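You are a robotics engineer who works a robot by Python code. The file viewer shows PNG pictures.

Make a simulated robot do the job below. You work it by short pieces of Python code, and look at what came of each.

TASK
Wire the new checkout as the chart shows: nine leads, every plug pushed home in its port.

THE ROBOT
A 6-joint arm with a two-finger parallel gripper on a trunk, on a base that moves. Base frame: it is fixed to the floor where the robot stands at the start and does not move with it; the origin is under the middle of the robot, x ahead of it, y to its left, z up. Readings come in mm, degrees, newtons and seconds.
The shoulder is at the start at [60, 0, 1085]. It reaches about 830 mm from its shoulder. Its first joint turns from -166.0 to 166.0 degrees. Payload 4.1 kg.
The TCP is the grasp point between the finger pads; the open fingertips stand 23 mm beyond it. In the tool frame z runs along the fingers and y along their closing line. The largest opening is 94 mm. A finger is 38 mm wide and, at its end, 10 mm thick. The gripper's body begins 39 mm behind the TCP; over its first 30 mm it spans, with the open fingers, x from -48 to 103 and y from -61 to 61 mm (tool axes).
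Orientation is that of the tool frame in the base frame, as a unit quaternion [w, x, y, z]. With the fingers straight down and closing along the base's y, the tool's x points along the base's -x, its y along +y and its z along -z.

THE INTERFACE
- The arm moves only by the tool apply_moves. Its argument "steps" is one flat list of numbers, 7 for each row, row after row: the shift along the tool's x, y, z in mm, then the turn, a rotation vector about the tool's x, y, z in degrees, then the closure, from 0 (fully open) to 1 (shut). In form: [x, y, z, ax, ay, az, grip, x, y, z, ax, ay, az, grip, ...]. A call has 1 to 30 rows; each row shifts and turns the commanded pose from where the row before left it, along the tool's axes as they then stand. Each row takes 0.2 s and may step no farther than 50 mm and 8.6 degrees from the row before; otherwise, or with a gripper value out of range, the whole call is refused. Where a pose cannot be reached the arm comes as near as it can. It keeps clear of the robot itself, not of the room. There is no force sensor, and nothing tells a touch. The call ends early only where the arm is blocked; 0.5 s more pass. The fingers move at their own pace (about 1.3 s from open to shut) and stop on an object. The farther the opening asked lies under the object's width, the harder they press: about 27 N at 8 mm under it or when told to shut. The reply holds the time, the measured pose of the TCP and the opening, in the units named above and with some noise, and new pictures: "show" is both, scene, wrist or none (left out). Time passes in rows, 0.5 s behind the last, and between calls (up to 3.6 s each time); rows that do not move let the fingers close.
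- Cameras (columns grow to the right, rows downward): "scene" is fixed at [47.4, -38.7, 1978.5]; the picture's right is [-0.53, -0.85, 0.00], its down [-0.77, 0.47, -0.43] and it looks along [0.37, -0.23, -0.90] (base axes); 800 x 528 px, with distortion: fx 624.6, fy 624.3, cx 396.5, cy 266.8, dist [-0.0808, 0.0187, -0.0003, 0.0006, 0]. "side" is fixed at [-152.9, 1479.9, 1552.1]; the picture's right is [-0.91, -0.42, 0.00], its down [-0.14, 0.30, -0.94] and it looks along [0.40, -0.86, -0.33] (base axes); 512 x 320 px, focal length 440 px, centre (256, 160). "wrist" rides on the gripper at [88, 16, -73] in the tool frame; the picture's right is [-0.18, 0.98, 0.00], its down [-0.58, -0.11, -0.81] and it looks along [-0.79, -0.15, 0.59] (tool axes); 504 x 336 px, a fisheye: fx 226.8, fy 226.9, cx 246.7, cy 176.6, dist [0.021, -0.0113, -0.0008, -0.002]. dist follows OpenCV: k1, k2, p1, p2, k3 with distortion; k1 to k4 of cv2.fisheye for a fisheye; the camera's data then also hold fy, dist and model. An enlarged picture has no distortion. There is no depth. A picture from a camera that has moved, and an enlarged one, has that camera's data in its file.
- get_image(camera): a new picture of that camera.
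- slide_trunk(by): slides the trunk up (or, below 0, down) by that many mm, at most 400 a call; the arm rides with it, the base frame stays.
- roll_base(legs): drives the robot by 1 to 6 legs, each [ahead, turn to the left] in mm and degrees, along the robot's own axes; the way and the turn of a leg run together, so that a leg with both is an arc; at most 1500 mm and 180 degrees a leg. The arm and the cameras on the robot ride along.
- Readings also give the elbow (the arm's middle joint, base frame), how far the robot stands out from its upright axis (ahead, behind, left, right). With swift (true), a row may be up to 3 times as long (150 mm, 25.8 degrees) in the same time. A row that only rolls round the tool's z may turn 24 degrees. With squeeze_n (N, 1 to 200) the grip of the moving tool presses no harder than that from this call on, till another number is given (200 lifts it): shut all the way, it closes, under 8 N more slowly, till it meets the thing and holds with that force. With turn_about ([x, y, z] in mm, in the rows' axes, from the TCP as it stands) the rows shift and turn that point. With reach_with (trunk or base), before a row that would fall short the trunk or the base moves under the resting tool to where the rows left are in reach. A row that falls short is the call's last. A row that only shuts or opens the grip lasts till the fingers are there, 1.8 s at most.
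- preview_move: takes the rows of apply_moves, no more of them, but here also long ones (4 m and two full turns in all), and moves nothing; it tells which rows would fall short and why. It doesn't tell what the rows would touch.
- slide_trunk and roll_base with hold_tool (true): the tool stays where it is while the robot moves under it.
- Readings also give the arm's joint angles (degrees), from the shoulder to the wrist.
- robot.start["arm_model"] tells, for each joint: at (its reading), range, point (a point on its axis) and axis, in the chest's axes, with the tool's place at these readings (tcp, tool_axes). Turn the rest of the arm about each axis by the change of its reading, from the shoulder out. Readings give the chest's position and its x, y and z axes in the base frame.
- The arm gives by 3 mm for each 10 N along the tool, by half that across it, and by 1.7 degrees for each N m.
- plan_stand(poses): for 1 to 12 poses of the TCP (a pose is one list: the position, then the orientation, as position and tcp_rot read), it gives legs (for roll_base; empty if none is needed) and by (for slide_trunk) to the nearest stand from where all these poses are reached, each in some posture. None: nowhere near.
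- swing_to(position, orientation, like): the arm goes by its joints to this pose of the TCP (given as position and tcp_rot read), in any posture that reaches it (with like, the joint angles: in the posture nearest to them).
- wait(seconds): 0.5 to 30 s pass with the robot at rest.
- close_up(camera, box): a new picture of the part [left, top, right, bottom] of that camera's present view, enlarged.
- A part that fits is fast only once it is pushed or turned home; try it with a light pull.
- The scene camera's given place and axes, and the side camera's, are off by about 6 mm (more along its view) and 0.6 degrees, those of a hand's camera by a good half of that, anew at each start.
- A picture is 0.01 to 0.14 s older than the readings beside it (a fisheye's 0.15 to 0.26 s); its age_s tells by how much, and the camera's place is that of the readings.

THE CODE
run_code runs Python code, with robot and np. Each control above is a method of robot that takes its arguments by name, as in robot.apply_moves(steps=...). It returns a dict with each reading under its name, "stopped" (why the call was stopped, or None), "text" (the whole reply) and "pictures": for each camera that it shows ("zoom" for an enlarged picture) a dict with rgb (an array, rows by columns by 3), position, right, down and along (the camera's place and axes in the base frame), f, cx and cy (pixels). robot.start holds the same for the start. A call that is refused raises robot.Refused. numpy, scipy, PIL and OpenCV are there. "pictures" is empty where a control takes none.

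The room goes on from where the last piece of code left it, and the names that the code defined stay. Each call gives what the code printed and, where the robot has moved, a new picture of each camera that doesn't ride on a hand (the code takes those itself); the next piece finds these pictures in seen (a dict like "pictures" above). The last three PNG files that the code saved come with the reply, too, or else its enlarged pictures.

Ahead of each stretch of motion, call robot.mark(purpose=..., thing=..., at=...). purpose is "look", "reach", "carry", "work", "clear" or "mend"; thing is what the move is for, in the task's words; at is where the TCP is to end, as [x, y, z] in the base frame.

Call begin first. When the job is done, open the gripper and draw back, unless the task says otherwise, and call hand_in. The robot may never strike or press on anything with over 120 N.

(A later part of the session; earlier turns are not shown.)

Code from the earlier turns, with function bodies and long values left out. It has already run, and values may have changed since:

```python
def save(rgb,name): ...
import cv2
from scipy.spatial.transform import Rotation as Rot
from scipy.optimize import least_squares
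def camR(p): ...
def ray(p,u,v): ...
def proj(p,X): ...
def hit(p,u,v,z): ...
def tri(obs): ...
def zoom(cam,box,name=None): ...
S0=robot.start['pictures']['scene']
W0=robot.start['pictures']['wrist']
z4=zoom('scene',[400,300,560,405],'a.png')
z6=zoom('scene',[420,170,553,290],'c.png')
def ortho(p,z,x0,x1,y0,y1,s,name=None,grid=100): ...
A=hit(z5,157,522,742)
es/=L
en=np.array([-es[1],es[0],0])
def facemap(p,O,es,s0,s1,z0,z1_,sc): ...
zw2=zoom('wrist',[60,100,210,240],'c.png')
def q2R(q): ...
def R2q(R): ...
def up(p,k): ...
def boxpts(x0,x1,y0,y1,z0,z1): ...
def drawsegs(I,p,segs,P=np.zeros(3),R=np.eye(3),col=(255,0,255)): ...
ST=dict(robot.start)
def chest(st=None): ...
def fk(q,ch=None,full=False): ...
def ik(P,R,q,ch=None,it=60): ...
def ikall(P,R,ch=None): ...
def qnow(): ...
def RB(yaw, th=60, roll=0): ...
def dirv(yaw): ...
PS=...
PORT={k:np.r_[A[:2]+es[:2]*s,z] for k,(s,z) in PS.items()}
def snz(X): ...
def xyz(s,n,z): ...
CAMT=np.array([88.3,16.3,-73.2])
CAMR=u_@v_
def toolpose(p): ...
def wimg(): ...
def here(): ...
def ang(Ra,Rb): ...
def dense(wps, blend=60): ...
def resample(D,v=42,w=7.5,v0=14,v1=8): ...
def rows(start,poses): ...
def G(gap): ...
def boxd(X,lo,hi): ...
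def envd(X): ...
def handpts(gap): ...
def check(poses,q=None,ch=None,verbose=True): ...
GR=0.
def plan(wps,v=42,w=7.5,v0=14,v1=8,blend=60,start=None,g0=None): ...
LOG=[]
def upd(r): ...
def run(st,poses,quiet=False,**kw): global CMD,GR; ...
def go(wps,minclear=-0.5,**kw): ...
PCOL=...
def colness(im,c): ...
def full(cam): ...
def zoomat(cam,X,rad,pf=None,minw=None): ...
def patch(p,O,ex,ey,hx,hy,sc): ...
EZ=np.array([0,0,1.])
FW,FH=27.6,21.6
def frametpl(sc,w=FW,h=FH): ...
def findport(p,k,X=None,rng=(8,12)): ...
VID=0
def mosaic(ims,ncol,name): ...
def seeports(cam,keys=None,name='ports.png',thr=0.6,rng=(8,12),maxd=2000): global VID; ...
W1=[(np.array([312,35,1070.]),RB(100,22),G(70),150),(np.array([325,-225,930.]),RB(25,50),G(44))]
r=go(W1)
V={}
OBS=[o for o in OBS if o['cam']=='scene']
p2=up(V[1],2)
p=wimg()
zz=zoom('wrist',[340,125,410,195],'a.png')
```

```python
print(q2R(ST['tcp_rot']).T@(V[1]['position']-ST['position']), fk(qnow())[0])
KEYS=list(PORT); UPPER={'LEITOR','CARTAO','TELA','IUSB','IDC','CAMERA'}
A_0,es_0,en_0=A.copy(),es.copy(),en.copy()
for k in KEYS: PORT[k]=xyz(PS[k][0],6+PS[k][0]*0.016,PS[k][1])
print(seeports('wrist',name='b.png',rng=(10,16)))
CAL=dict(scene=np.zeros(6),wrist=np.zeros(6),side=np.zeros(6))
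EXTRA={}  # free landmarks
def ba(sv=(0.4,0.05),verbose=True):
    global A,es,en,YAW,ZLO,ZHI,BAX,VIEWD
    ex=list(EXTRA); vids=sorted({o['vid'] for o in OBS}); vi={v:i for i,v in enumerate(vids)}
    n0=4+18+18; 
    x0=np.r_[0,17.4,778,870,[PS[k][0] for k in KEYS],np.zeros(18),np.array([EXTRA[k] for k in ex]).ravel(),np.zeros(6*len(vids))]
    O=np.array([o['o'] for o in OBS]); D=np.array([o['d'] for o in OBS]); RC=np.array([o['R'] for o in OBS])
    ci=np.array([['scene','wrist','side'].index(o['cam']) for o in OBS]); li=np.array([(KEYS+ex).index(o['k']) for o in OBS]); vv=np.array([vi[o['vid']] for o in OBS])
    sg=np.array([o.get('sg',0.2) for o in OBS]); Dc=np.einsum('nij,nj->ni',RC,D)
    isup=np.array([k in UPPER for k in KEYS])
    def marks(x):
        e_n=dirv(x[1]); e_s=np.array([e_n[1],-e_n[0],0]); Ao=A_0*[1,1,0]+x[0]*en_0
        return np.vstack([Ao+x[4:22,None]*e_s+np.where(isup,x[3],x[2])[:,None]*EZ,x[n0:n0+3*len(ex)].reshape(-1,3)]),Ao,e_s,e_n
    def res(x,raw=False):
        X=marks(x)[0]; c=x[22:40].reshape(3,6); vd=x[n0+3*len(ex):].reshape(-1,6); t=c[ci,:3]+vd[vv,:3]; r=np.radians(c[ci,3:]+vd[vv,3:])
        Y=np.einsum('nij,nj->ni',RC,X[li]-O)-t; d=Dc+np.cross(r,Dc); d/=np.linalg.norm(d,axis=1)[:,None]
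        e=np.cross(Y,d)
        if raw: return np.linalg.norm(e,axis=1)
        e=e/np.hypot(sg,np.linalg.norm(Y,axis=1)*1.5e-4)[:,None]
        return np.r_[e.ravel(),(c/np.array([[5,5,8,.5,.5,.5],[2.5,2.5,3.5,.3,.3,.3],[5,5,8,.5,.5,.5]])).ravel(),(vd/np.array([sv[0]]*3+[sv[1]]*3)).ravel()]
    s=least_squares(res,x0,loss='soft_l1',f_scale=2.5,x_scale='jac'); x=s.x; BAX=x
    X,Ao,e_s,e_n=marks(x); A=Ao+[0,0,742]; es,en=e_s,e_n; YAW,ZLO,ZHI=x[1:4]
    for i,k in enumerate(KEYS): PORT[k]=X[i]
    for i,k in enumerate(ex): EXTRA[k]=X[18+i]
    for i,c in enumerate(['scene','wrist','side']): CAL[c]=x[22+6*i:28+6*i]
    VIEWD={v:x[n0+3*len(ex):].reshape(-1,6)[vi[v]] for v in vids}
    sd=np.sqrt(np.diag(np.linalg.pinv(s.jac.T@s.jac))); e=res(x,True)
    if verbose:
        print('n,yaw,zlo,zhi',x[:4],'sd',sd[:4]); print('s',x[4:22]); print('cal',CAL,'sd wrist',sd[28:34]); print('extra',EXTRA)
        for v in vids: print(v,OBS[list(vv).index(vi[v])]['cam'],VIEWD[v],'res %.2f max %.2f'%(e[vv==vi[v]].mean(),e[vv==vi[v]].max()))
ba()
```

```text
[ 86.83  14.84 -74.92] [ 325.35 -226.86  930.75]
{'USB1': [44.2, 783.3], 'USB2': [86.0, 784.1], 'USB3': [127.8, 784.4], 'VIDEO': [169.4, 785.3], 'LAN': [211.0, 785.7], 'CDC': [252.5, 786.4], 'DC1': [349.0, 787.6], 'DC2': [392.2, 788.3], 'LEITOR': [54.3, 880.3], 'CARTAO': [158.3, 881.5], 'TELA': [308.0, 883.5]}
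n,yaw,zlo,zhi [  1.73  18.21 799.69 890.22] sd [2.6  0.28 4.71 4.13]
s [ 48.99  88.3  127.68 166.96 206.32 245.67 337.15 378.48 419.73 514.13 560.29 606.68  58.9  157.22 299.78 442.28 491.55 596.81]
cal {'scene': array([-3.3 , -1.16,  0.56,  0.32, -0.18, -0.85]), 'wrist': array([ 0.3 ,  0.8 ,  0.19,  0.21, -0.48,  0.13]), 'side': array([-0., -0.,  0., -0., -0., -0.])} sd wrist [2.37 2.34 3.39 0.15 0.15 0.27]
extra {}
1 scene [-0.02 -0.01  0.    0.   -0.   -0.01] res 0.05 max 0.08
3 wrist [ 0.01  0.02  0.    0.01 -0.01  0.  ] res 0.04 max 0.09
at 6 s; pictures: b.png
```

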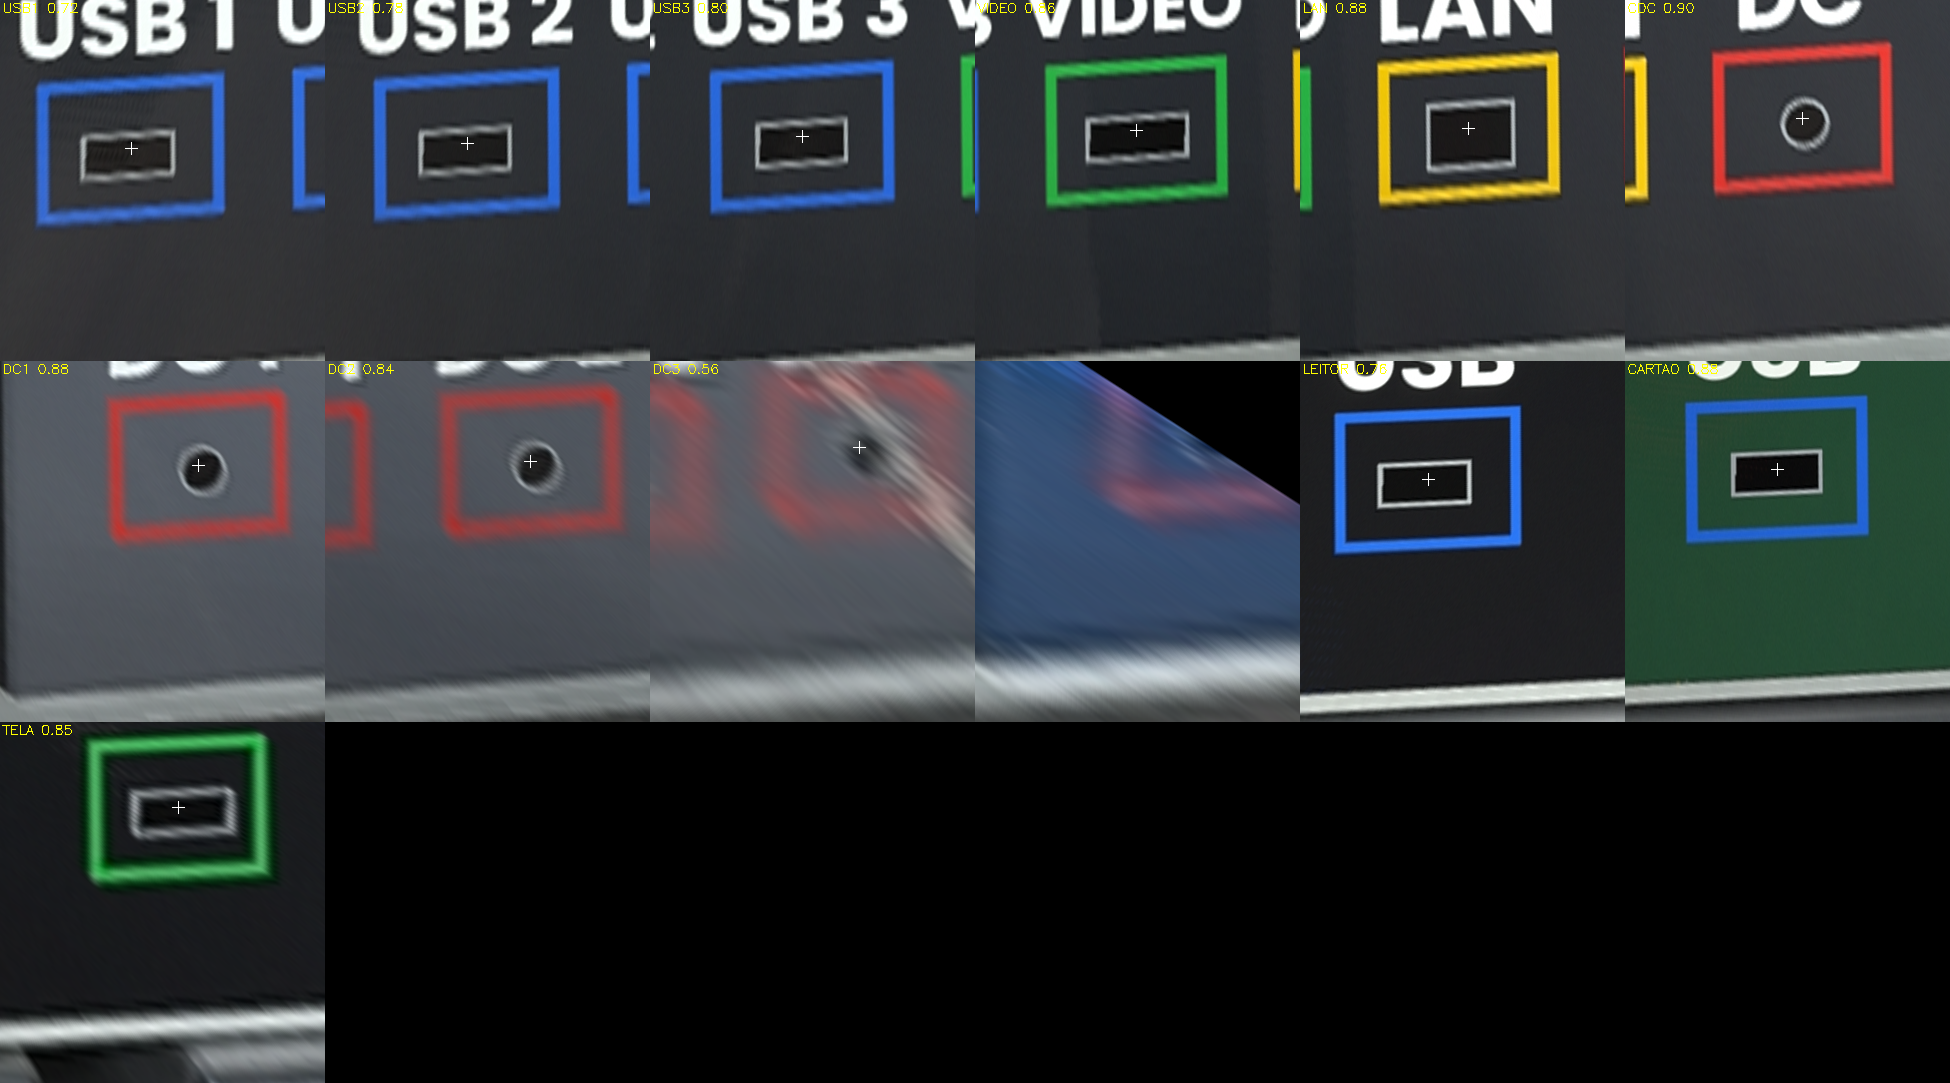

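```python
def cal(p,cam,vid=None):
    c=CAL[cam]+(VIEWD[vid] if vid is not None else 0); q=dict(p); RC=p.get('RC',camR(p))
    dR=Rot.from_rotvec(RC.T@np.radians(c[3:])).as_matrix()
    q['position']=np.array(p['position'])+RC.T@c[:3]
    for k in('right','down','along'): q[k]=dR@np.array(p[k])
    return q
_zoom=zoom
def zoom(cam,box,name=None):
    p=_zoom(cam,box,name); p['RC']=camR(full(cam)) if cam=='wrist' else camR(p); return p
zz['RC']=camR(V[1])
ZT=758
T1=dict(plug=zz,edge=zoomat('wrist',xyz(210,0,765),40),seam=zoomat('wrist',xyz(420,-25,760),40),vid=VID)
r=go([(np.array([345,-334,880.]),RB(-22,60),G(40))])
V[2]=wimg(); save(up(V[2],2)['rgb'],'a.png')
print(q2R(ST['tcp_rot']).T@(V[2]['position']-ST['position']), fk(qnow())[0],ST['position'])
print(seeports('wrist',name='b.png',rng=(10,16))); ba()
```

```text
rows 9 clear {'table': (94.0, 8, 0), 'rack': (49.0, 4, 9), 'chart': (289.9, 0, 35)} ikerr 0.0 margin [ 98.  77.  13.  28.  61. 148.] maxstep [1. 2. 1. 9. 1. 3.] end [ 63.  41. 132. 136.  54.   6.]
at [ 348.23 -332.29  877.81] err [ 3.23  1.71 -2.19] rot err 0.47 gap 40.1 q [ 62.3  40.9 131.7 136.4  54.7   6.3] t 8.2 trunk [-515.0, 75.0]
[ 87.55  15.68 -72.49] [ 347.94 -331.94  879.  ] [347.7, -332.7, 878.8]
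{'USB1': [53.4, 799.0], 'USB2': [92.5, 799.4], 'USB3': [131.3, 799.8], 'VIDEO': [170.2, 800.3], 'CDC': [246.9, 801.2], 'DC1': [336.8, 802.3], 'DC2': [377.0, 802.7], 'DC3': [417.0, 803.2], 'LEITOR': [62.9, 888.5], 'CARTAO': [160.2, 889.2], 'TELA': [300.0, 890.5]}
n,yaw,zlo,zhi [  4.66  18.32 795.51 886.97] sd [1.61 0.26 3.9  3.56]
s [ 51.31  91.13 130.98 170.8  210.6  250.28 343.24 385.13 426.94 522.69 569.51 616.58  61.08 160.72 305.46 449.76 499.74 606.56]
cal {'scene': array([-3.32, -3.1 , -9.3 ,  0.43, -0.18, -0.95]), 'wrist': array([ 3.61, -1.6 ,  0.05,  0.11, -0.4 ,  0.12]), 'side': array([-0.,  0., -0.,  0.,  0.,  0.])} sd wrist [1.42 1.07 3.12 0.1  0.09 0.25]
extra {}
1 scene [-0.02 -0.02 -0.02  0.   -0.   -0.01] res 0.08 max 0.27
3 wrist [ 0.13 -0.1   0.48  0.04 -0.01 -0.04] res 0.12 max 0.25
4 wrist [-0.05  0.06 -0.48 -0.03 -0.    0.04] res 0.12 max 0.28
at 8 s; pictures: scene, side, a.png, b.png
```

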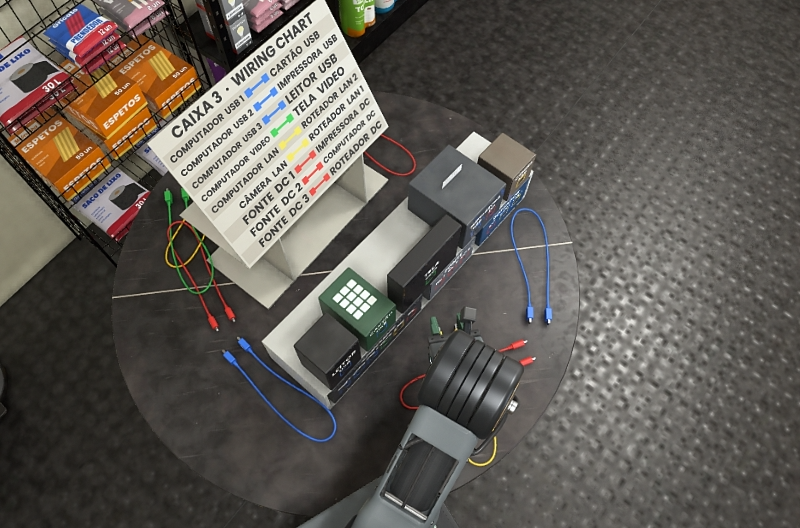

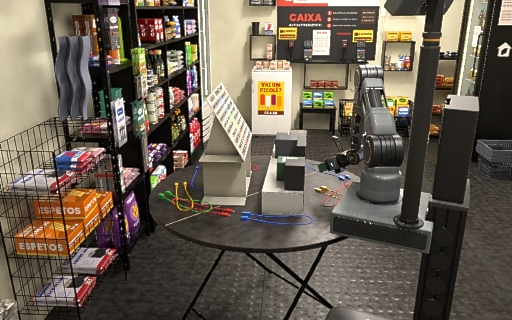

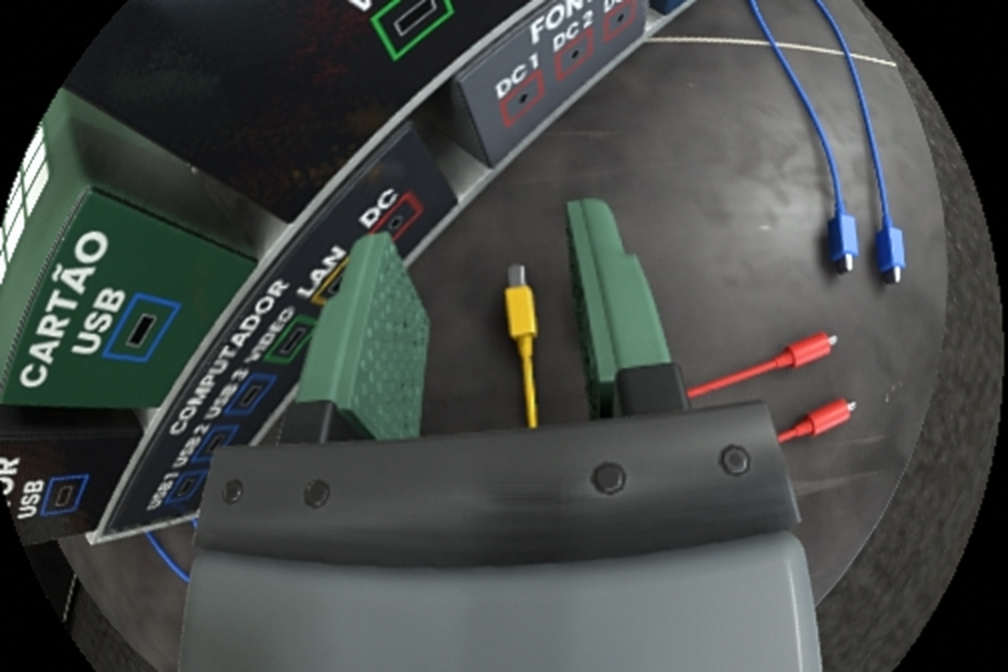

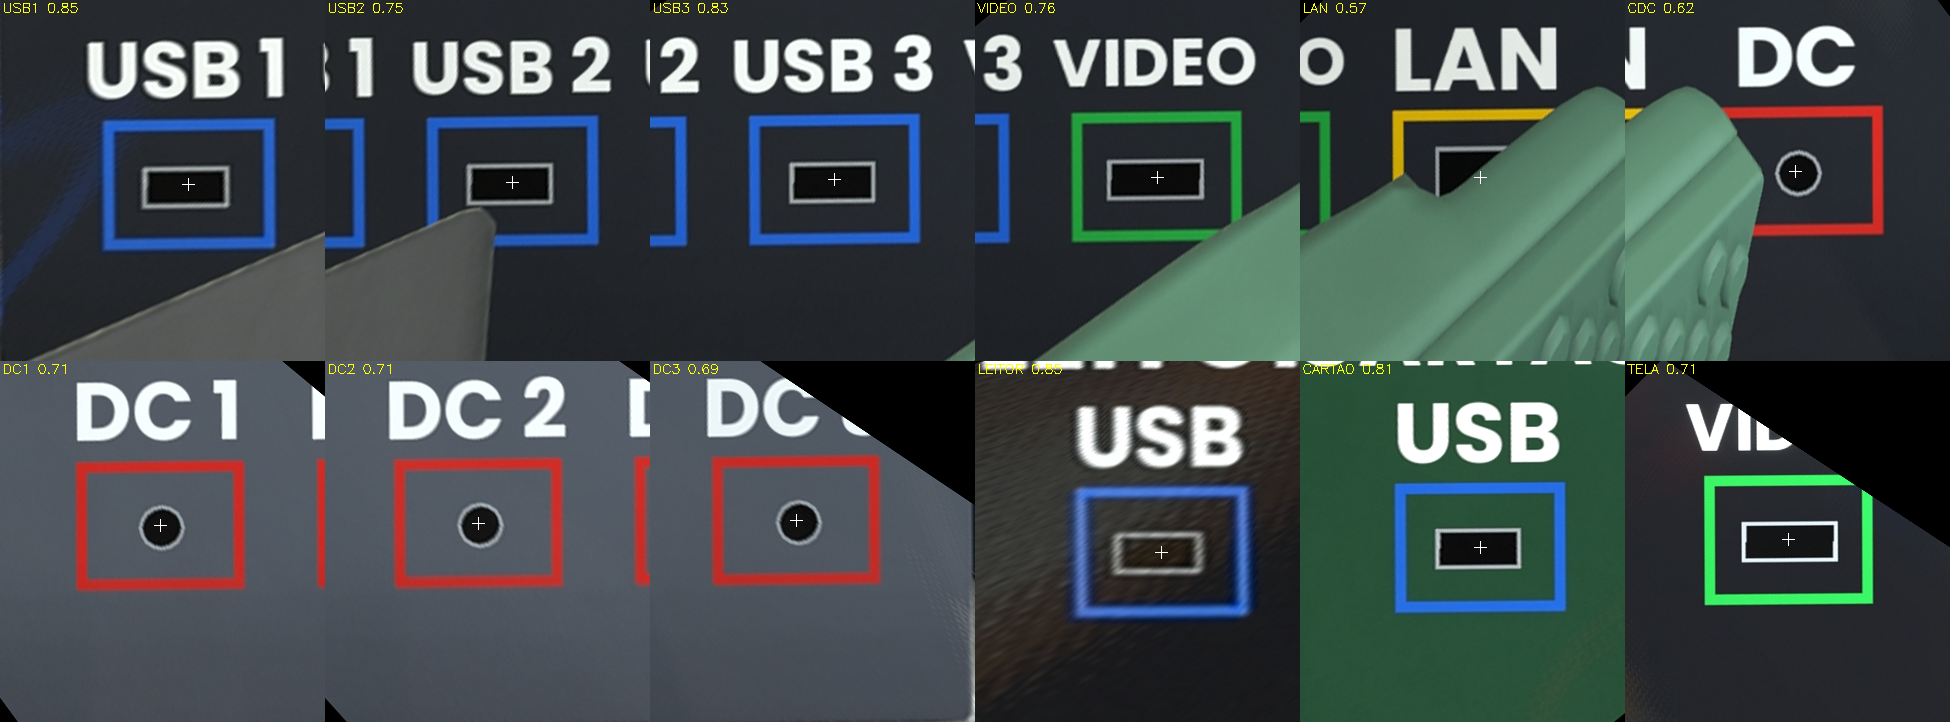

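```python
def intool(p,dt=(0,0,0),dr=(0,0,0)):
    # the picture's camera expressed in the tool frame
    RC=p.get('RC',camR(p)); M=camR(p)@RC.T@CAMR
    M=M@Rot.from_rotvec(CAMR.T@np.radians(dr)).as_matrix().T
    q=dict(p); q['position']=CAMT+CAMR.T@np.array(dt,float); q['right'],q['down'],q['along']=M; return q
zw2['RC']=camR(W0)
fl=zoom('wrist',[140,105,230,225]); fr=zoom('wrist',[270,90,350,215])
EX=np.array([1.,0,0]); EY=np.array([0,1.,0])
def padimg(p,y,dt=(0,0,0),dr=(0,0,0),sc=10):
    im=patch(intool(p,dt,dr),np.array([0,y,0.]),EZ,EX,35,30,sc).copy()
    cv2.rectangle(im,(0,int(11*sc)),(int(58*sc),int(49*sc)),(255,0,255)); return im
mosaic([padimg(zw2,-47),padimg(fl,-20.05)],2,'a.png')
mosaic([fl['rgb'],fr['rgb']],2,'b.png')
print(ST['text'])
```

```text
time: 8.2
position: [347.7, -332.7, 878.8]
tcp_rot: [0.092, 0.849, -0.167, 0.492]
finger_gap: 40.1
joint angles: [62.3, 40.9, 0.0, 131.7, 136.4, 54.7, 6.3]
elbow: [166.8, -204.4, 1296.6]
joints allow a turn about the tool's z of: [160.0, -170.0]
trunk travel left (down, up): [-515.0, 75.0]
robot x, y, heading: [-1.3, -0.3, -0.2]
stands out: [385.0, 255.0, 268.0, 372.0]
chest position: [0.8, 0.8, 1084.0]
chest axes: [[1.0, 0.0, 0.0], [0.0, 1.0, 0.0], [0.0, 0.0, 1.0]]
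at 8 s; pictures: a.png, b.png
```

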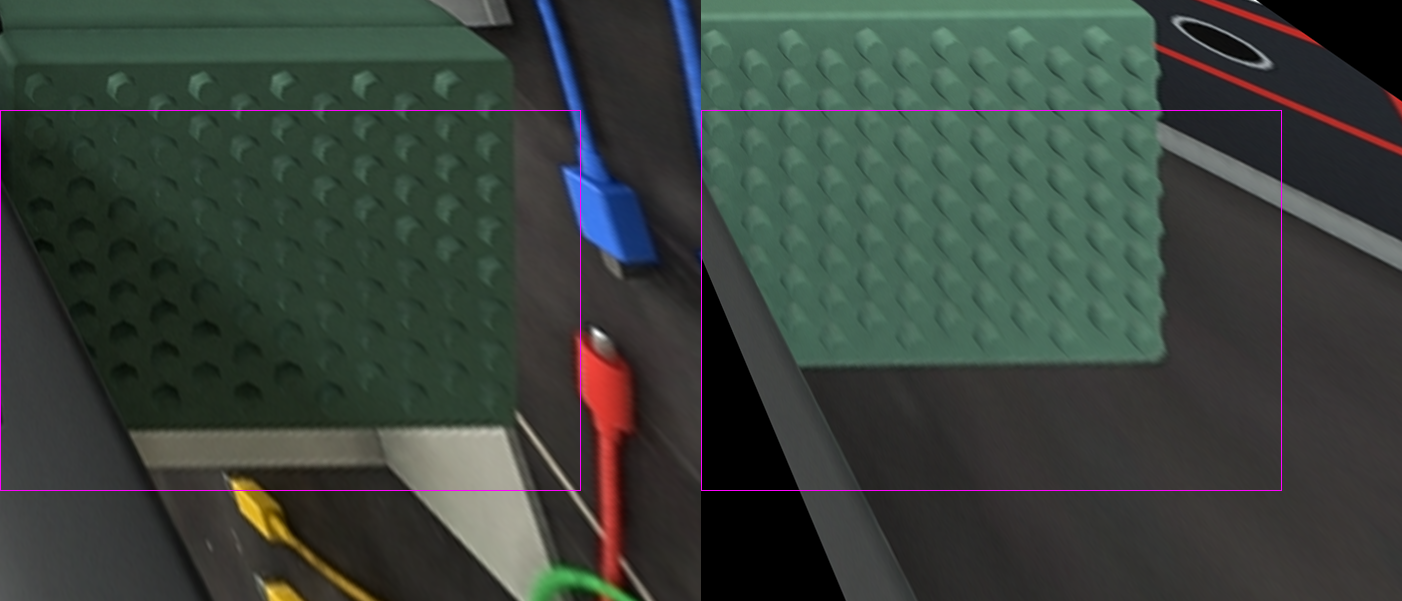

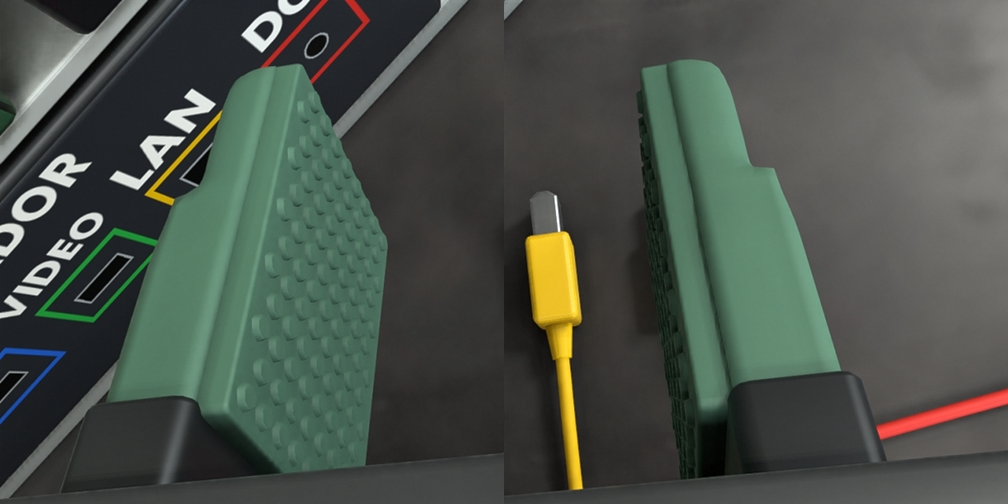

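```python
zwr=zoom('wrist',[290,80,440,230])
FO=[(fl,40.1,-1,1,(302,65)),(fl,40.1,-1,-1,(386,238)),(fr,40.1,1,1,(137,68)),(zw2,94,-1,1,(353,149)),(zw2,94,-1,-1,(428,248)),(zwr,94,1,1,(107,137)),(zwr,94,1,-1,(87,250))]
def fres(x):
    out=[]
    for p,g,sy,sx,uv in FO:
        q=intool(p,x[:3],x[5:8]); out+=list((proj(q,[sx*x[3],sy*(g/2+x[4]),22.5])[0]-uv)/1.5)
    return np.r_[out,(x[5:8]-CAL['wrist'][3:])/0.2]
s=least_squares(fres,[0,0,0,18,1,0,0,0]); print(s.x,s.fun,np.sqrt(np.diag(np.linalg.inv(s.jac.T@s.jac))),'cam in tool',CAMT+CAMR.T@s.x[:3])
T2=dict(plug=zoomat('wrist',[372,-343,765],28),edge=zoomat('wrist',xyz(280,0,765),40),seam=zoomat('wrist',xyz(420,-25,760),40),vid=VID)
mosaic([T1['seam']['rgb'],T2['seam']['rgb'],T2['plug']['rgb']],3,'a.png')
mosaic([patch(cal(T['edge'],'wrist',T['vid']),xyz(s_,0,770),es,EZ,25,30,8) for T,s_ in((T1,210),(T2,280))],2,'b.png')
```

```text
[ 2.25  1.5  -3.08 19.    4.51  0.08 -0.38  0.53] [-0.35 -0.34 -0.65 -0.05 -0.65  0.57  2.1  -1.   -1.13 -0.85  0.09 -0.48  1.6   2.23 -0.16  0.07  2.08] [0.46 0.52 1.16 0.23 0.31 0.19 0.18 0.14] cam in tool [ 89.46  18.81 -76.23]
at 8 s; pictures: a.png, b.png
```

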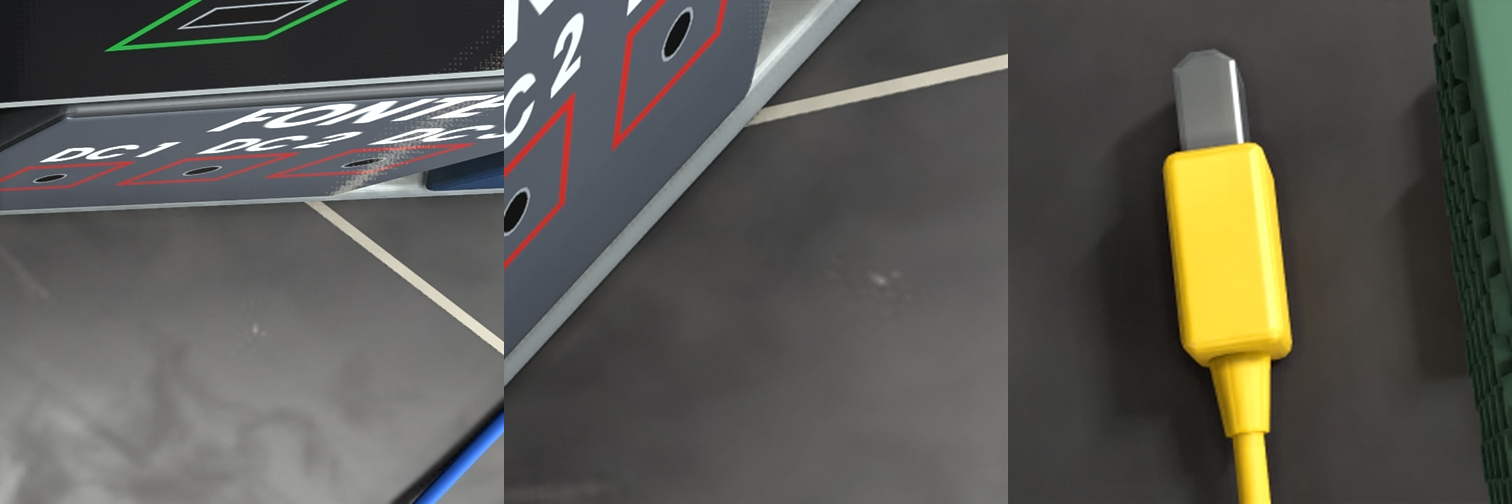

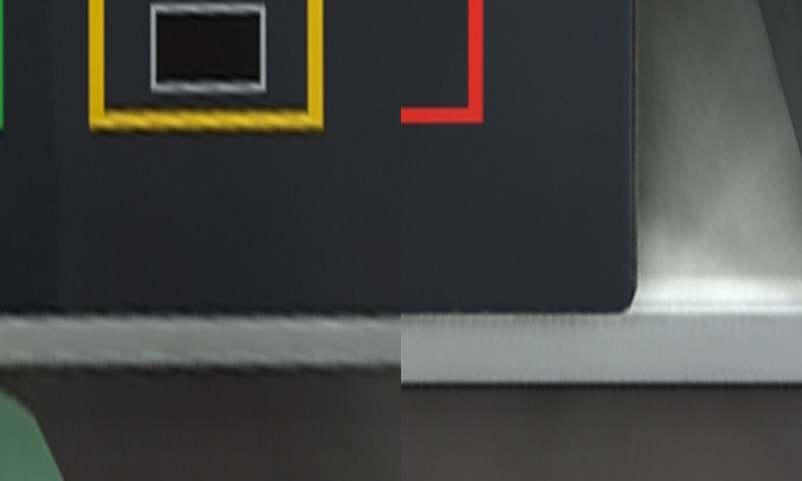

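```python
def addobs(cam,vid,k,p,uv,sg=0.25):
    o,d=ray(p,*uv); OBS.append(dict(cam=cam,vid=vid,k=k,o=o,d=d,R=p.get('RC',camR(p)),sg=sg))
    if k not in EXTRA and k not in PORT: EXTRA[k]=hit(p,*uv,755)
addobs('wrist',T1['vid'],'spot',T1['seam'],(256,330)); addobs('wrist',T2['vid'],'spot',T2['seam'],(376.5,280)); addobs('scene',1,'spot',z4,(520,66))
# cable/strain-relief junction of yellow plug 1 and the blade's top tip
addobs('wrist',T1['vid'],'y1tail',zz,(59,298),0.4); addobs('wrist',T2['vid'],'y1tail',T2['plug'],(1248-1008,434),0.4); addobs('scene',1,'y1tail',z4,(207,241),0.4)
ba(sv=(1.0,0.15))
print(snz(EXTRA['spot']))
for T in(T1,T2): print(hit(cal(T['seam'],'wrist',T['vid']),*( (400,268) if T is T1 else (400,88)),EXTRA['spot'][2]))
print(np.diff(BAX[4:16]))
```

```text
n,yaw,zlo,zhi [ -83.31   17.89 1044.74 1045.87] sd [7.58 1.1  7.44 7.38]
s [193.   193.49 193.98 194.48 194.96 195.45 196.59 197.11 197.58 198.71 199.27 199.84 193.12 194.35 196.13 197.83 198.43 199.71]
cal {'scene': array([ 56.32,  65.66, 988.15,  -0.03,   0.04,  -0.1 ]), 'wrist': array([ -0.02,  10.07, -10.34,   0.  ,  -0.02,   0.03]), 'side': array([ 0.,  0.,  0.,  0., -0., -0.])} sd wrist [2.5  6.48 6.73 0.3  0.3  0.3 ]
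extra {'spot': array([ 334.97, -286.32, 1045.85]), 'y1tail': array([ 334.78, -285.31, 1044.32])}
1 scene [ 0.5   0.5   0.31 -0.    0.   -0.01] res 0.06 max 0.65
3 wrist [41.27 -0.07  3.11  0.   -0.    0.01] res 0.07 max 0.44
4 wrist [-62.82   0.98 -37.65  -0.    -0.01   0.  ] res 0.03 max 0.14
[ 196.42   -1.2  1045.85]
[ 335.58 -286.34 1045.85]
[ 335.31 -286.48 1045.85]
[0.49 0.49 0.49 0.49 0.49 1.14 0.51 0.47 1.13 0.56 0.56]
at 8 s; pictures: none, as the robot has not moved
```

```python
OBS=[o for o in OBS if not(o['k']=='spot' and o['cam']=='scene')]
print(hit(T2['seam'],376.5,280,750),hit(z6,393,439,750),hit(z4,520,66,750))
EXTRA['spot']=hit(T2['seam'],376.5,280,750); EXTRA['y1tail']=hit(zz,59,298,757)
for k in KEYS: PORT[k]=A_0*[1,1,0]+PS[k][0]*es_0+5*en_0+[0,0,887 if k in UPPER else 795]
PRI={}  # priors of the wrist mount, from the fingers
def ba(sv=(1.0,0.15),verbose=True,wp=None):
    global A,es,en,YAW,ZLO,ZHI,BAX,VIEWD
    ex=list(EXTRA); vids=sorted({o['vid'] for o in OBS}); vi={v:i for i,v in enumerate(vids)}
    n0=4+18+18
    x0=np.r_[4,18.3,795,887,[PS[k][0] for k in KEYS],np.zeros(18),np.array([EXTRA[k] for k in ex]).ravel(),np.zeros(6*len(vids))]
    O=np.array([o['o'] for o in OBS]); D=np.array([o['d'] for o in OBS]); RC=np.array([o['R'] for o in OBS])
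    ci=np.array([['scene','wrist','side'].index(o['cam']) for o in OBS]); li=np.array([(KEYS+ex).index(o['k']) for o in OBS]); vv=np.array([vi[o['vid']] for o in OBS])
    sg=np.array([o.get('sg',0.15) for o in OBS]); Dc=np.einsum('nij,nj->ni',RC,D)
    isup=np.array([k in UPPER for k in KEYS])
    def marks(x):
        e_n=dirv(x[1]); e_s=np.array([e_n[1],-e_n[0],0]); Ao=A_0*[1,1,0]+x[0]*en_0
        return np.vstack([Ao+x[4:22,None]*e_s+np.where(isup,x[3],x[2])[:,None]*EZ,x[n0:n0+3*len(ex)].reshape(-1,3)]),Ao,e_s,e_n
    d0=np.linalg.norm(marks(x0)[0][li]-O,axis=1); wt=np.ones(len(OBS))
    pm=np.zeros((3,6)); psd=np.array([[5,5,9,.5,.5,.5],[2.5,2.5,3.5,.3,.3,.3],[5,5,9,.5,.5,.5]])
    if PRI: pm[1]=PRI['m']; psd[1]=PRI['sd']
    def res(x,raw=False):
        X=marks(x)[0]; c=x[22:40].reshape(3,6); vd=x[n0+3*len(ex):].reshape(-1,6); t=c[ci,:3]+vd[vv,:3]; r=np.radians(c[ci,3:]+vd[vv,3:])
        Y=np.einsum('nij,nj->ni',RC,X[li]-O)-t; d=Dc+np.cross(r,Dc); d/=np.linalg.norm(d,axis=1)[:,None]
        e=np.cross(Y/np.linalg.norm(Y,axis=1)[:,None],d)*d0[:,None]
        if raw: return np.linalg.norm(e,axis=1)
        e=e*(wt/np.hypot(sg,d0*1.2e-4))[:,None]
        return np.r_[e.ravel(),((c-pm)/psd).ravel(),(vd/np.array([sv[0]]*3+[sv[1]]*3)).ravel()]
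    x=x0
    for it in range(3):
        s=least_squares(res,x,method='lm'); x=s.x; wt=1/np.sqrt(1+(res(x,True)/np.hypot(sg,d0*1.2e-4)/2.5)**2)
    BAX=x
    X,Ao,e_s,e_n=marks(x); A=Ao+[0,0,742]; es,en=e_s,e_n; YAW,ZLO,ZHI=x[1:4]
    for i,k in enumerate(KEYS): PORT[k]=X[i]
    for i,k in enumerate(ex): EXTRA[k]=X[18+i]
    for i,c in enumerate(['scene','wrist','side']): CAL[c]=x[22+6*i:28+6*i]
    VIEWD={v:x[n0+3*len(ex):].reshape(-1,6)[vi[v]] for v in vids}
    sd=np.sqrt(np.diag(np.linalg.pinv(s.jac.T@s.jac))); e=res(x,True)
    if verbose:
        print('n,yaw,zlo,zhi',x[:4],'sd',sd[:4]); print('s',x[4:22]); print('cal',CAL,'sd wrist',sd[28:34]); print('extra',EXTRA)
        for v in vids: print(v,OBS[list(vv).index(vi[v])]['cam'],VIEWD[v],'res %.2f max %.2f'%(e[vv==vi[v]].mean(),e[vv==vi[v]].max()))
PRI=dict(m=[2.25,1.5,-3.08,0,0,0],sd=[0.7,0.8,1.3,.3,.3,.3])
ba()
print(np.diff(BAX[4:16]))
```

```text
[ 457.95 -511.08  750.  ] [ 440.67 -510.58  750.  ] [ 336.82 -487.59  750.  ]
n,yaw,zlo,zhi [  1.71  18.22 800.91 891.47] sd [1.5  0.25 2.32 1.83]
s [ 50.92  90.33 129.77 169.16 208.54 247.79 339.64 381.03 422.4  517.03 563.3  609.8   60.74 159.33 302.33 445.03 494.42 599.95]
cal {'scene': array([-2.04, -2.46, -2.14,  0.33, -0.16, -0.79]), 'wrist': array([ 2.24,  1.31, -2.95,  0.1 , -0.35,  0.17]), 'side': array([0., 0., 0., 0., 0., 0.])} sd wrist [0.66 0.74 1.26 0.13 0.12 0.24]
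extra {'spot': array([ 454.35, -511.32,  753.99]), 'y1tail': array([ 351.96, -332.41,  760.29])}
1 scene [-0.08 -0.1  -0.03  0.03 -0.01 -0.07] res 0.06 max 0.22
3 wrist [-0.05 -0.08  1.24  0.15 -0.14 -0.05] res 0.06 max 0.13
4 wrist [ 0.03 -0.21 -1.16 -0.13  0.05  0.09] res 0.07 max 0.32
[39.41 39.44 39.39 39.38 39.26 91.85 41.39 41.37 94.62 46.27 46.51]
at 8 s; pictures: none, as the robot has not moved
```

```python
import inspect
# fix the scale: USB1..DC of the computer span 200 mm
k_=200/(BAX[9]-BAX[4]); print(k_,(BAX[3]-BAX[2])*k_,np.diff(BAX[4:16])*k_)
C2=cal(V[2],'wrist',4)['position']; C1=cal(V[1],'wrist',3)['position']; Cm=(C1+C2)/2
for k in KEYS: PORT[k]=Cm+(PORT[k]-Cm)*k_
for k in EXTRA: EXTRA[k]=Cm+(EXTRA[k]-Cm)*k_
A=Cm+(A-Cm)*k_; ZLO=PORT['USB1'][2]; ZHI=PORT['TELA'][2]; ZT=EXTRA['spot'][2]
print(ZLO,ZHI,ZT,EXTRA,{k:np.round(snz(PORT[k])[0],1) for k in KEYS})
MT=CAMT+CAMR.T@CAL['wrist'][:3]; MR=CAMR@Rot.from_rotvec(CAMR.T@np.radians(CAL['wrist'][3:])).as_matrix().T
def repose(p,C,M):
    # put a wrist picture at camera place C, axes M (rows)
    q=dict(p); RC=p.get('RC',camR(p)); q['position']=np.array(C,float); q['right'],q['down'],q['along']=camR(p)@RC.T@M; q['RC']=M; return q
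def wpose(p,B): return repose(p,B[0]+B[1]@MT,MR@B[1].T)
def pnp(obs,B,sp=2.5,sr=0.5):
    Dc=np.array([d for k,d in obs]); X=np.array([PORT[k] if isinstance(k,str) else k for k,d in obs]); wt=np.ones(len(obs))
    def pose(x): return B[0]+x[:3],Rot.from_rotvec(np.radians(x[3:])).as_matrix()@B[1]
    def err(x):
        P,R=pose(x); Y=(X-(P+R@MT))@(MR@R.T).T; return np.cross(Y,Dc)
    x=np.zeros(6)
    for it in range(4):
        s=least_squares(lambda x:np.r_[(err(x)*wt[:,None]/0.12).ravel(),x[:3]/sp,x[3:]/sr],x,method='lm'); x=s.x
        wt=1/np.sqrt(1+(np.linalg.norm(err(x),axis=1)/0.25)**2)
    return pose(x),x,np.linalg.norm(err(x),axis=1),np.sqrt(np.diag(np.linalg.inv(s.jac.T@s.jac)))
BV={}
for vid,v in((3,V[1]),(4,V[2])):
    BV[vid],x,e,sd=pnp([(o['k'],o['R']@o['d']) for o in OBS if o['vid']==vid and o['k'] in PORT],toolpose(v)); print(BV[vid][0],x,e,sd)
DIM=dict(y=[26,18,14],b=[26,18,12],g=[26,20,12],r=[26,14.5,14.5])  # length, wide, thin
def plugparts(c,dim=None):
    Lb,w,t=dim if dim is not None else DIM[c]; a=np.linspace(0,2*np.pi,20,endpoint=False); ring=lambda x,r:np.stack([np.full(20,x),r*np.cos(a),r*np.sin(a)],1)
    if c=='r': body=np.vstack([ring(-0.6,w/2),ring(-Lb+0.6,w/2),ring(0,w/2-.6),ring(-Lb,w/2-.6)])
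    else:
        r=1.3; dirs=np.array([d for d in np.array(np.meshgrid([0,1],[0,1],[0,1])).reshape(3,-1).T if d.any()],float); dirs/=np.linalg.norm(dirs,axis=1)[:,None]
        body=np.array([np.array([-Lb/2,0,0])+sg*(np.array([Lb/2,w/2,t/2])-r+r*d) for sg in np.array(np.meshgrid([-1,1],[-1,1],[-1,1])).reshape(3,-1).T for d in dirs])
    return [body,np.vstack([ring(-Lb+1,3.9),ring(-Lb-10,2.6)]),np.vstack([ring(-Lb-9,2),ring(-Lb-22,2)])]
def plugR(yaw,pitch=0,roll=0): return Rot.from_euler('ZYX',[yaw,-pitch,roll],degrees=True).as_matrix()
def sdpoly(H,Q):
    a=H; b=np.roll(H,-1,0); e=b-a; w=Q[:,None,:]-a[None]; t=np.clip((w*e).sum(2)/np.maximum((e*e).sum(1),1e-9),0,1)
    d=np.linalg.norm(w-t[...,None]*e,axis=2).min(1); cr=e[None,:,0]*w[...,1]-e[None,:,1]*w[...,0]
    return np.where((cr>=0).all(1)|(cr<=0).all(1),-d,d)
def hulls(p,c,X,R,dim=None):
    out=[]
    for pts in plugparts(c,dim):
        uv=proj(p,X+pts@R.T); out.append(uv[cv2.convexHull(uv.astype(np.float32),returnPoints=False)[:,0]])
    return out
def cmask(rgb,c):
    h=cv2.cvtColor(cv2.GaussianBlur(rgb,(0,0),0.7),cv2.COLOR_RGB2HSV).astype(int); H,S,Vv=h[...,0],h[...,1],h[...,2]
    m={'y':(H>14)&(H<36)&(S>100),'b':(H>100)&(H<122)&(S>125),'r':((H<8)|(H>172))&(S>115),'g':(H>52)&(H<76)&(S>135)}[c]
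    return (m&(Vv>45)).astype(np.uint8)
def contour(p,c):
    cs,_=cv2.findContours(cmask(p['rgb'],c),cv2.RETR_EXTERNAL,cv2.CHAIN_APPROX_NONE); cs=[k[:,0] for k in cs if len(k)>30]
    Q=np.vstack(cs).astype(float); H,W=p['rgb'].shape[:2]; return Q[(Q[:,0]>1)&(Q[:,1]>1)&(Q[:,0]<W-2)&(Q[:,1]<H-2)][::2]
def fitplug(ps,c,mk,x0,prior,gate=(5,2.5,1.2),name=None):
    # mk(x) -> shoulder point, axes, dims
    Qs=[contour(p,c) for p in ps]; x=np.array(x0,float); x0=x.copy()
    def dist(x,p,Q):
        X,R,dim=mk(x); mm=np.linalg.norm(X-p['position'])/p['f']; return (np.min([sdpoly(H,Q) for H in hulls(p,c,X,R,dim)],0)+0.3)*mm
    for g in gate:
        sel=[Q[np.abs(dist(x,p,Q))<g] for p,Q in zip(ps,Qs)]
        s=least_squares(lambda x:np.r_[np.concatenate([dist(x,p,Q) for p,Q in zip(ps,sel)])/0.5,(x-x0)/np.array(prior)],x,loss='cauchy',f_scale=max(g/2.5,0.5),diff_step=None,max_nfev=40); x=s.x
    d=np.concatenate([dist(x,p,Q) for p,Q in zip(ps,sel)]); X,R,dim=mk(x); ims=[]
    for p in ps:
        im=p['rgb'].copy()
        for H in hulls(p,c,X,R,dim)[:2]: cv2.polylines(im,[np.round(H*16).astype(np.int32)],True,(255,0,255) if c!='r' else (0,255,255),1,cv2.LINE_AA,4)
        ims.append(im)
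    if name: mosaic(ims,len(ims),name)
    return x,float(np.mean(np.minimum(np.abs(d),1))),len(d),ims
pA=wpose(zz,BV[3]); pB=wpose(T2['plug'],BV[4])
X0=hit(pB,205,150,ZT+17); X0[2]=ZT+9
x,e,n,_=fitplug([pA,pB],'y',lambda x:(x[:3],plugR(x[3],0,90+x[7]),x[4:7]),np.r_[X0,-22,26,18,14,0],[9,9,9,9,3,3,3,3],name='a.png'); print(x,e,n)
pt=intool(up(V[2],2),CAL['wrist'][:3],CAL['wrist'][3:])
for uv in[(207,447),(768,402)]:
    o,d=ray(pt,*uv); print(o+d*(-39-o[2])/d[2])
```

```text
1.0158574651552692 91.99399664133503 [40.04 40.06 40.02 40.   39.88 93.31 42.05 42.03 96.12 47.   47.24]
797.4239174954332 889.4179141367682 749.760177443243 {'spot': array([ 456.39, -514.78,  749.76]), 'y1tail': array([ 352.38, -333.03,  756.16])} {'USB1': np.float64(51.7), 'USB2': np.float64(91.8), 'USB3': np.float64(131.8), 'VIDEO': np.float64(171.8), 'LAN': np.float64(211.8), 'CDC': np.float64(251.7), 'DC1': np.float64(345.0), 'DC2': np.float64(387.1), 'DC3': np.float64(429.1), 'RDC': np.float64(525.2), 'LAN1': np.float64(572.2), 'LAN2': np.float64(619.5), 'LEITOR': np.float64(61.7), 'CARTAO': np.float64(161.9), 'TELA': np.float64(307.1), 'IUSB': np.float64(452.1), 'IDC': np.float64(502.3), 'CAMERA': np.float64(609.5)}
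[ 322.55 -226.03  930.18] [ 0.11  1.31 -0.79  0.2  -0.14  0.02] [0.02 0.06 0.05 0.1  0.01 0.13 0.03 0.   0.01 0.06 0.06] [0.11 0.14 0.14 0.04 0.05 0.02]
[ 347.91 -333.24  878.56] [-0.32 -0.94  0.75  0.01  0.2  -0.08] [0.03 0.05 0.02 0.09 0.34 0.02 0.01 0.02 0.04 0.03 0.08] [0.1  0.12 0.12 0.04 0.06 0.03]
[ 385.52 -346.34  756.1   -21.95   25.78   17.61   12.98   -0.71] 0.15180205787203702 614
[ 16.2 -65.3 -39. ]
[ 15.51  56.68 -39.  ]
at 8 s; pictures: a.png
```

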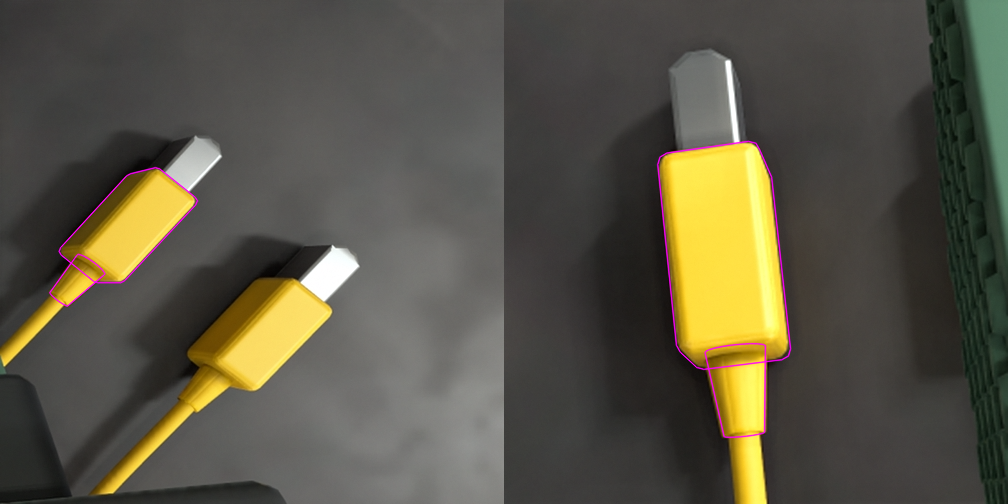

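```python
DIM['y']=[26,18,13]; ZT=747.3; FW,FH=27.6,21.2
BEL=BV[4]
def wz(X,rad,B=None,minw=None):
    B=B or BEL; pf=wpose(wimg(),B); p=zoomat('wrist',X,rad,pf,minw)
    return None if p is None else wpose(p,B)
def locate(keys=None,name=None,setb=True,maxd=330,thr=0.62,rng=(5,9),sp=2.5,sr=0.5,skip=()):
    global BEL
    pf=wpose(wimg(),BEL); obs=[]; ims=[]
    for k in keys or KEYS:
        d=PORT[k]-pf['position']
        if k in skip or np.linalg.norm(d)>maxd or d@en/np.linalg.norm(d)<0.13: continue
        try: p=wz(PORT[k],28)
        except robot.Refused: p=None
        if p is None: continue
        X,sc,im=findport(p,k,rng=rng); ims.append(im)
        if X is not None and sc>thr:
            d=p['RC']@(X-p['position']); obs.append((k,d/np.linalg.norm(d)))
    if name and ims: mosaic(ims,6,name)
    if len(obs)<2: print('too few ports',len(obs)); return BEL
    B,x,e,sd=pnp(obs,BEL,sp,sr); print('locate',len(obs),'shift s,n,z',np.array([x[:3]@es,x[:3]@en,x[2]]),'rot',x[3:],'res',np.round(np.median(e),2),np.round(e.max(),2),'sd',sd[:3])
    if setb: BEL=B
    return B
def handpts(gap):
    h=gap/2+1; pts=[]
    for sy in(-1,1):
        for x in(-19,0,19):
            pts+=[(x,sy*h,23,0),(x,sy*(h+10),23,0),(x,sy*(h+15),-10,0),(x,sy*(h+15),-39,0)]
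        for x in(-30,30):
            for z in(-42,-65,-95): pts+=[(x,sy*53,z,0),(x,sy*26,z,0)]
        pts+=[(-48,sy*22,-55,0),(-48,sy*22,-90,0)]
    pts+=[(98,18,-80,20),(65,16,-92,10),(0,0,-110,40),(0,0,-145,42),(0,0,-177,52)]
    return np.array(pts,float)
def run(st,poses,quiet=False,**kw):
    global GR,BEL
    cur=st; n=int(np.ceil(len(poses)/30)); k=int(np.ceil(len(poses)/n))
    for i in range(0,len(poses),k):
        part=poses[i:i+k]; r=robot.apply_moves(steps=rows(cur,part),**kw); upd(r); cur=part[-1]; GR=float(part[-1][2]); BEL=(cur[0],cur[1])
        if r['stopped']: print('STOPPED',r['text']); break
    P,R=here(); Pf,Rf=fk(qnow()); LOG.append((BEL,P,R,dict(ST)))
    if not quiet: print('aim',cur[0],'cam',P-cur[0],'read',np.array(ST['position'])-cur[0],'fk',Pf-cur[0],'rot %.2f'%ang(R,cur[1]),'gap',ST['finger_gap'],'q',qnow(),'t',ST['time'],'trunk',ST['trunk travel left (down, up)'][1])
    return r
def plan(wps,v=42,w=7.5,v0=14,v1=8,blend=60,start=None,g0=None):
    P,R=start or BEL
    return (P,R),resample(dense([(P,R,GR if g0 is None else g0)]+list(wps),blend),v,w,v0,v1)
def gripP(S,yaw,h,back=21.5,side=0,th=60):
    # TCP for the fingers' low corner 'back' behind the plug's shoulder S, h above the table, hand centre 'side' to the left
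    f=dirv(yaw); l=np.array([-f[1],f[0],0]); R=RB(yaw,th)
    return np.r_[S[:2],ZT+h]-back*f+side*l-R@[-19,0,23]
S=x[:3].copy(); yw=x[3]
gap=34
Ppre=gripP(S,yw,10.5,17,side=gap/2+1-6.5-4)
robot.mark(purpose='reach',thing='front yellow LAN lead, first plug (to tip it flat)',at=list(Ppre))
go([(Ppre+[0,0,35],RB(yw),G(gap)),(Ppre,RB(yw),G(gap))],v=30,v1=5,blend=25)
locate(name='b.png')
p=wz(S-13*dirv(yw),26)
x1,e,n,_=fitplug([p,pA,pB],'y',lambda x:(x[:3],plugR(x[3],0,90),None),np.r_[S,yw],[9,9,9,9],name='a.png'); print(x1,e,n)
save(up(wimg(),2)['rgb'],'c.png')
```

```text
rows 5 clear {'table': (10.5, 4, 0), 'rack': (35.2, 3, 9), 'chart': (290.7, 0, 9)} ikerr 0.0 margin [103.  59.  17.  21.  54. 167.] maxstep [1. 5. 3. 2. 2. 2.] end [ 60.  59. 122. 143.  61.  -1.]
aim [ 362.89 -329.14  785.75] cam [-2.03  1.7  -1.64] read [-0.79  2.44 -0.65] fk [-0.19  3.07 -0.62] rot 0.22 gap 33.7 q [ 59.3  59.5 122.3 143.4  61.5  -1.3] t 9.6 trunk 75.0
locate 6 shift s,n,z [-1.58  1.37  0.34] rot [ 0.02  0.   -0.04] res 0.04 0.09 sd [0.29 0.12 0.68]
[ 385.56 -346.18  756.17  -21.91] 0.1961252211287791 1088
at 10 s; pictures: scene, side, b.png, a.png, c.png
```

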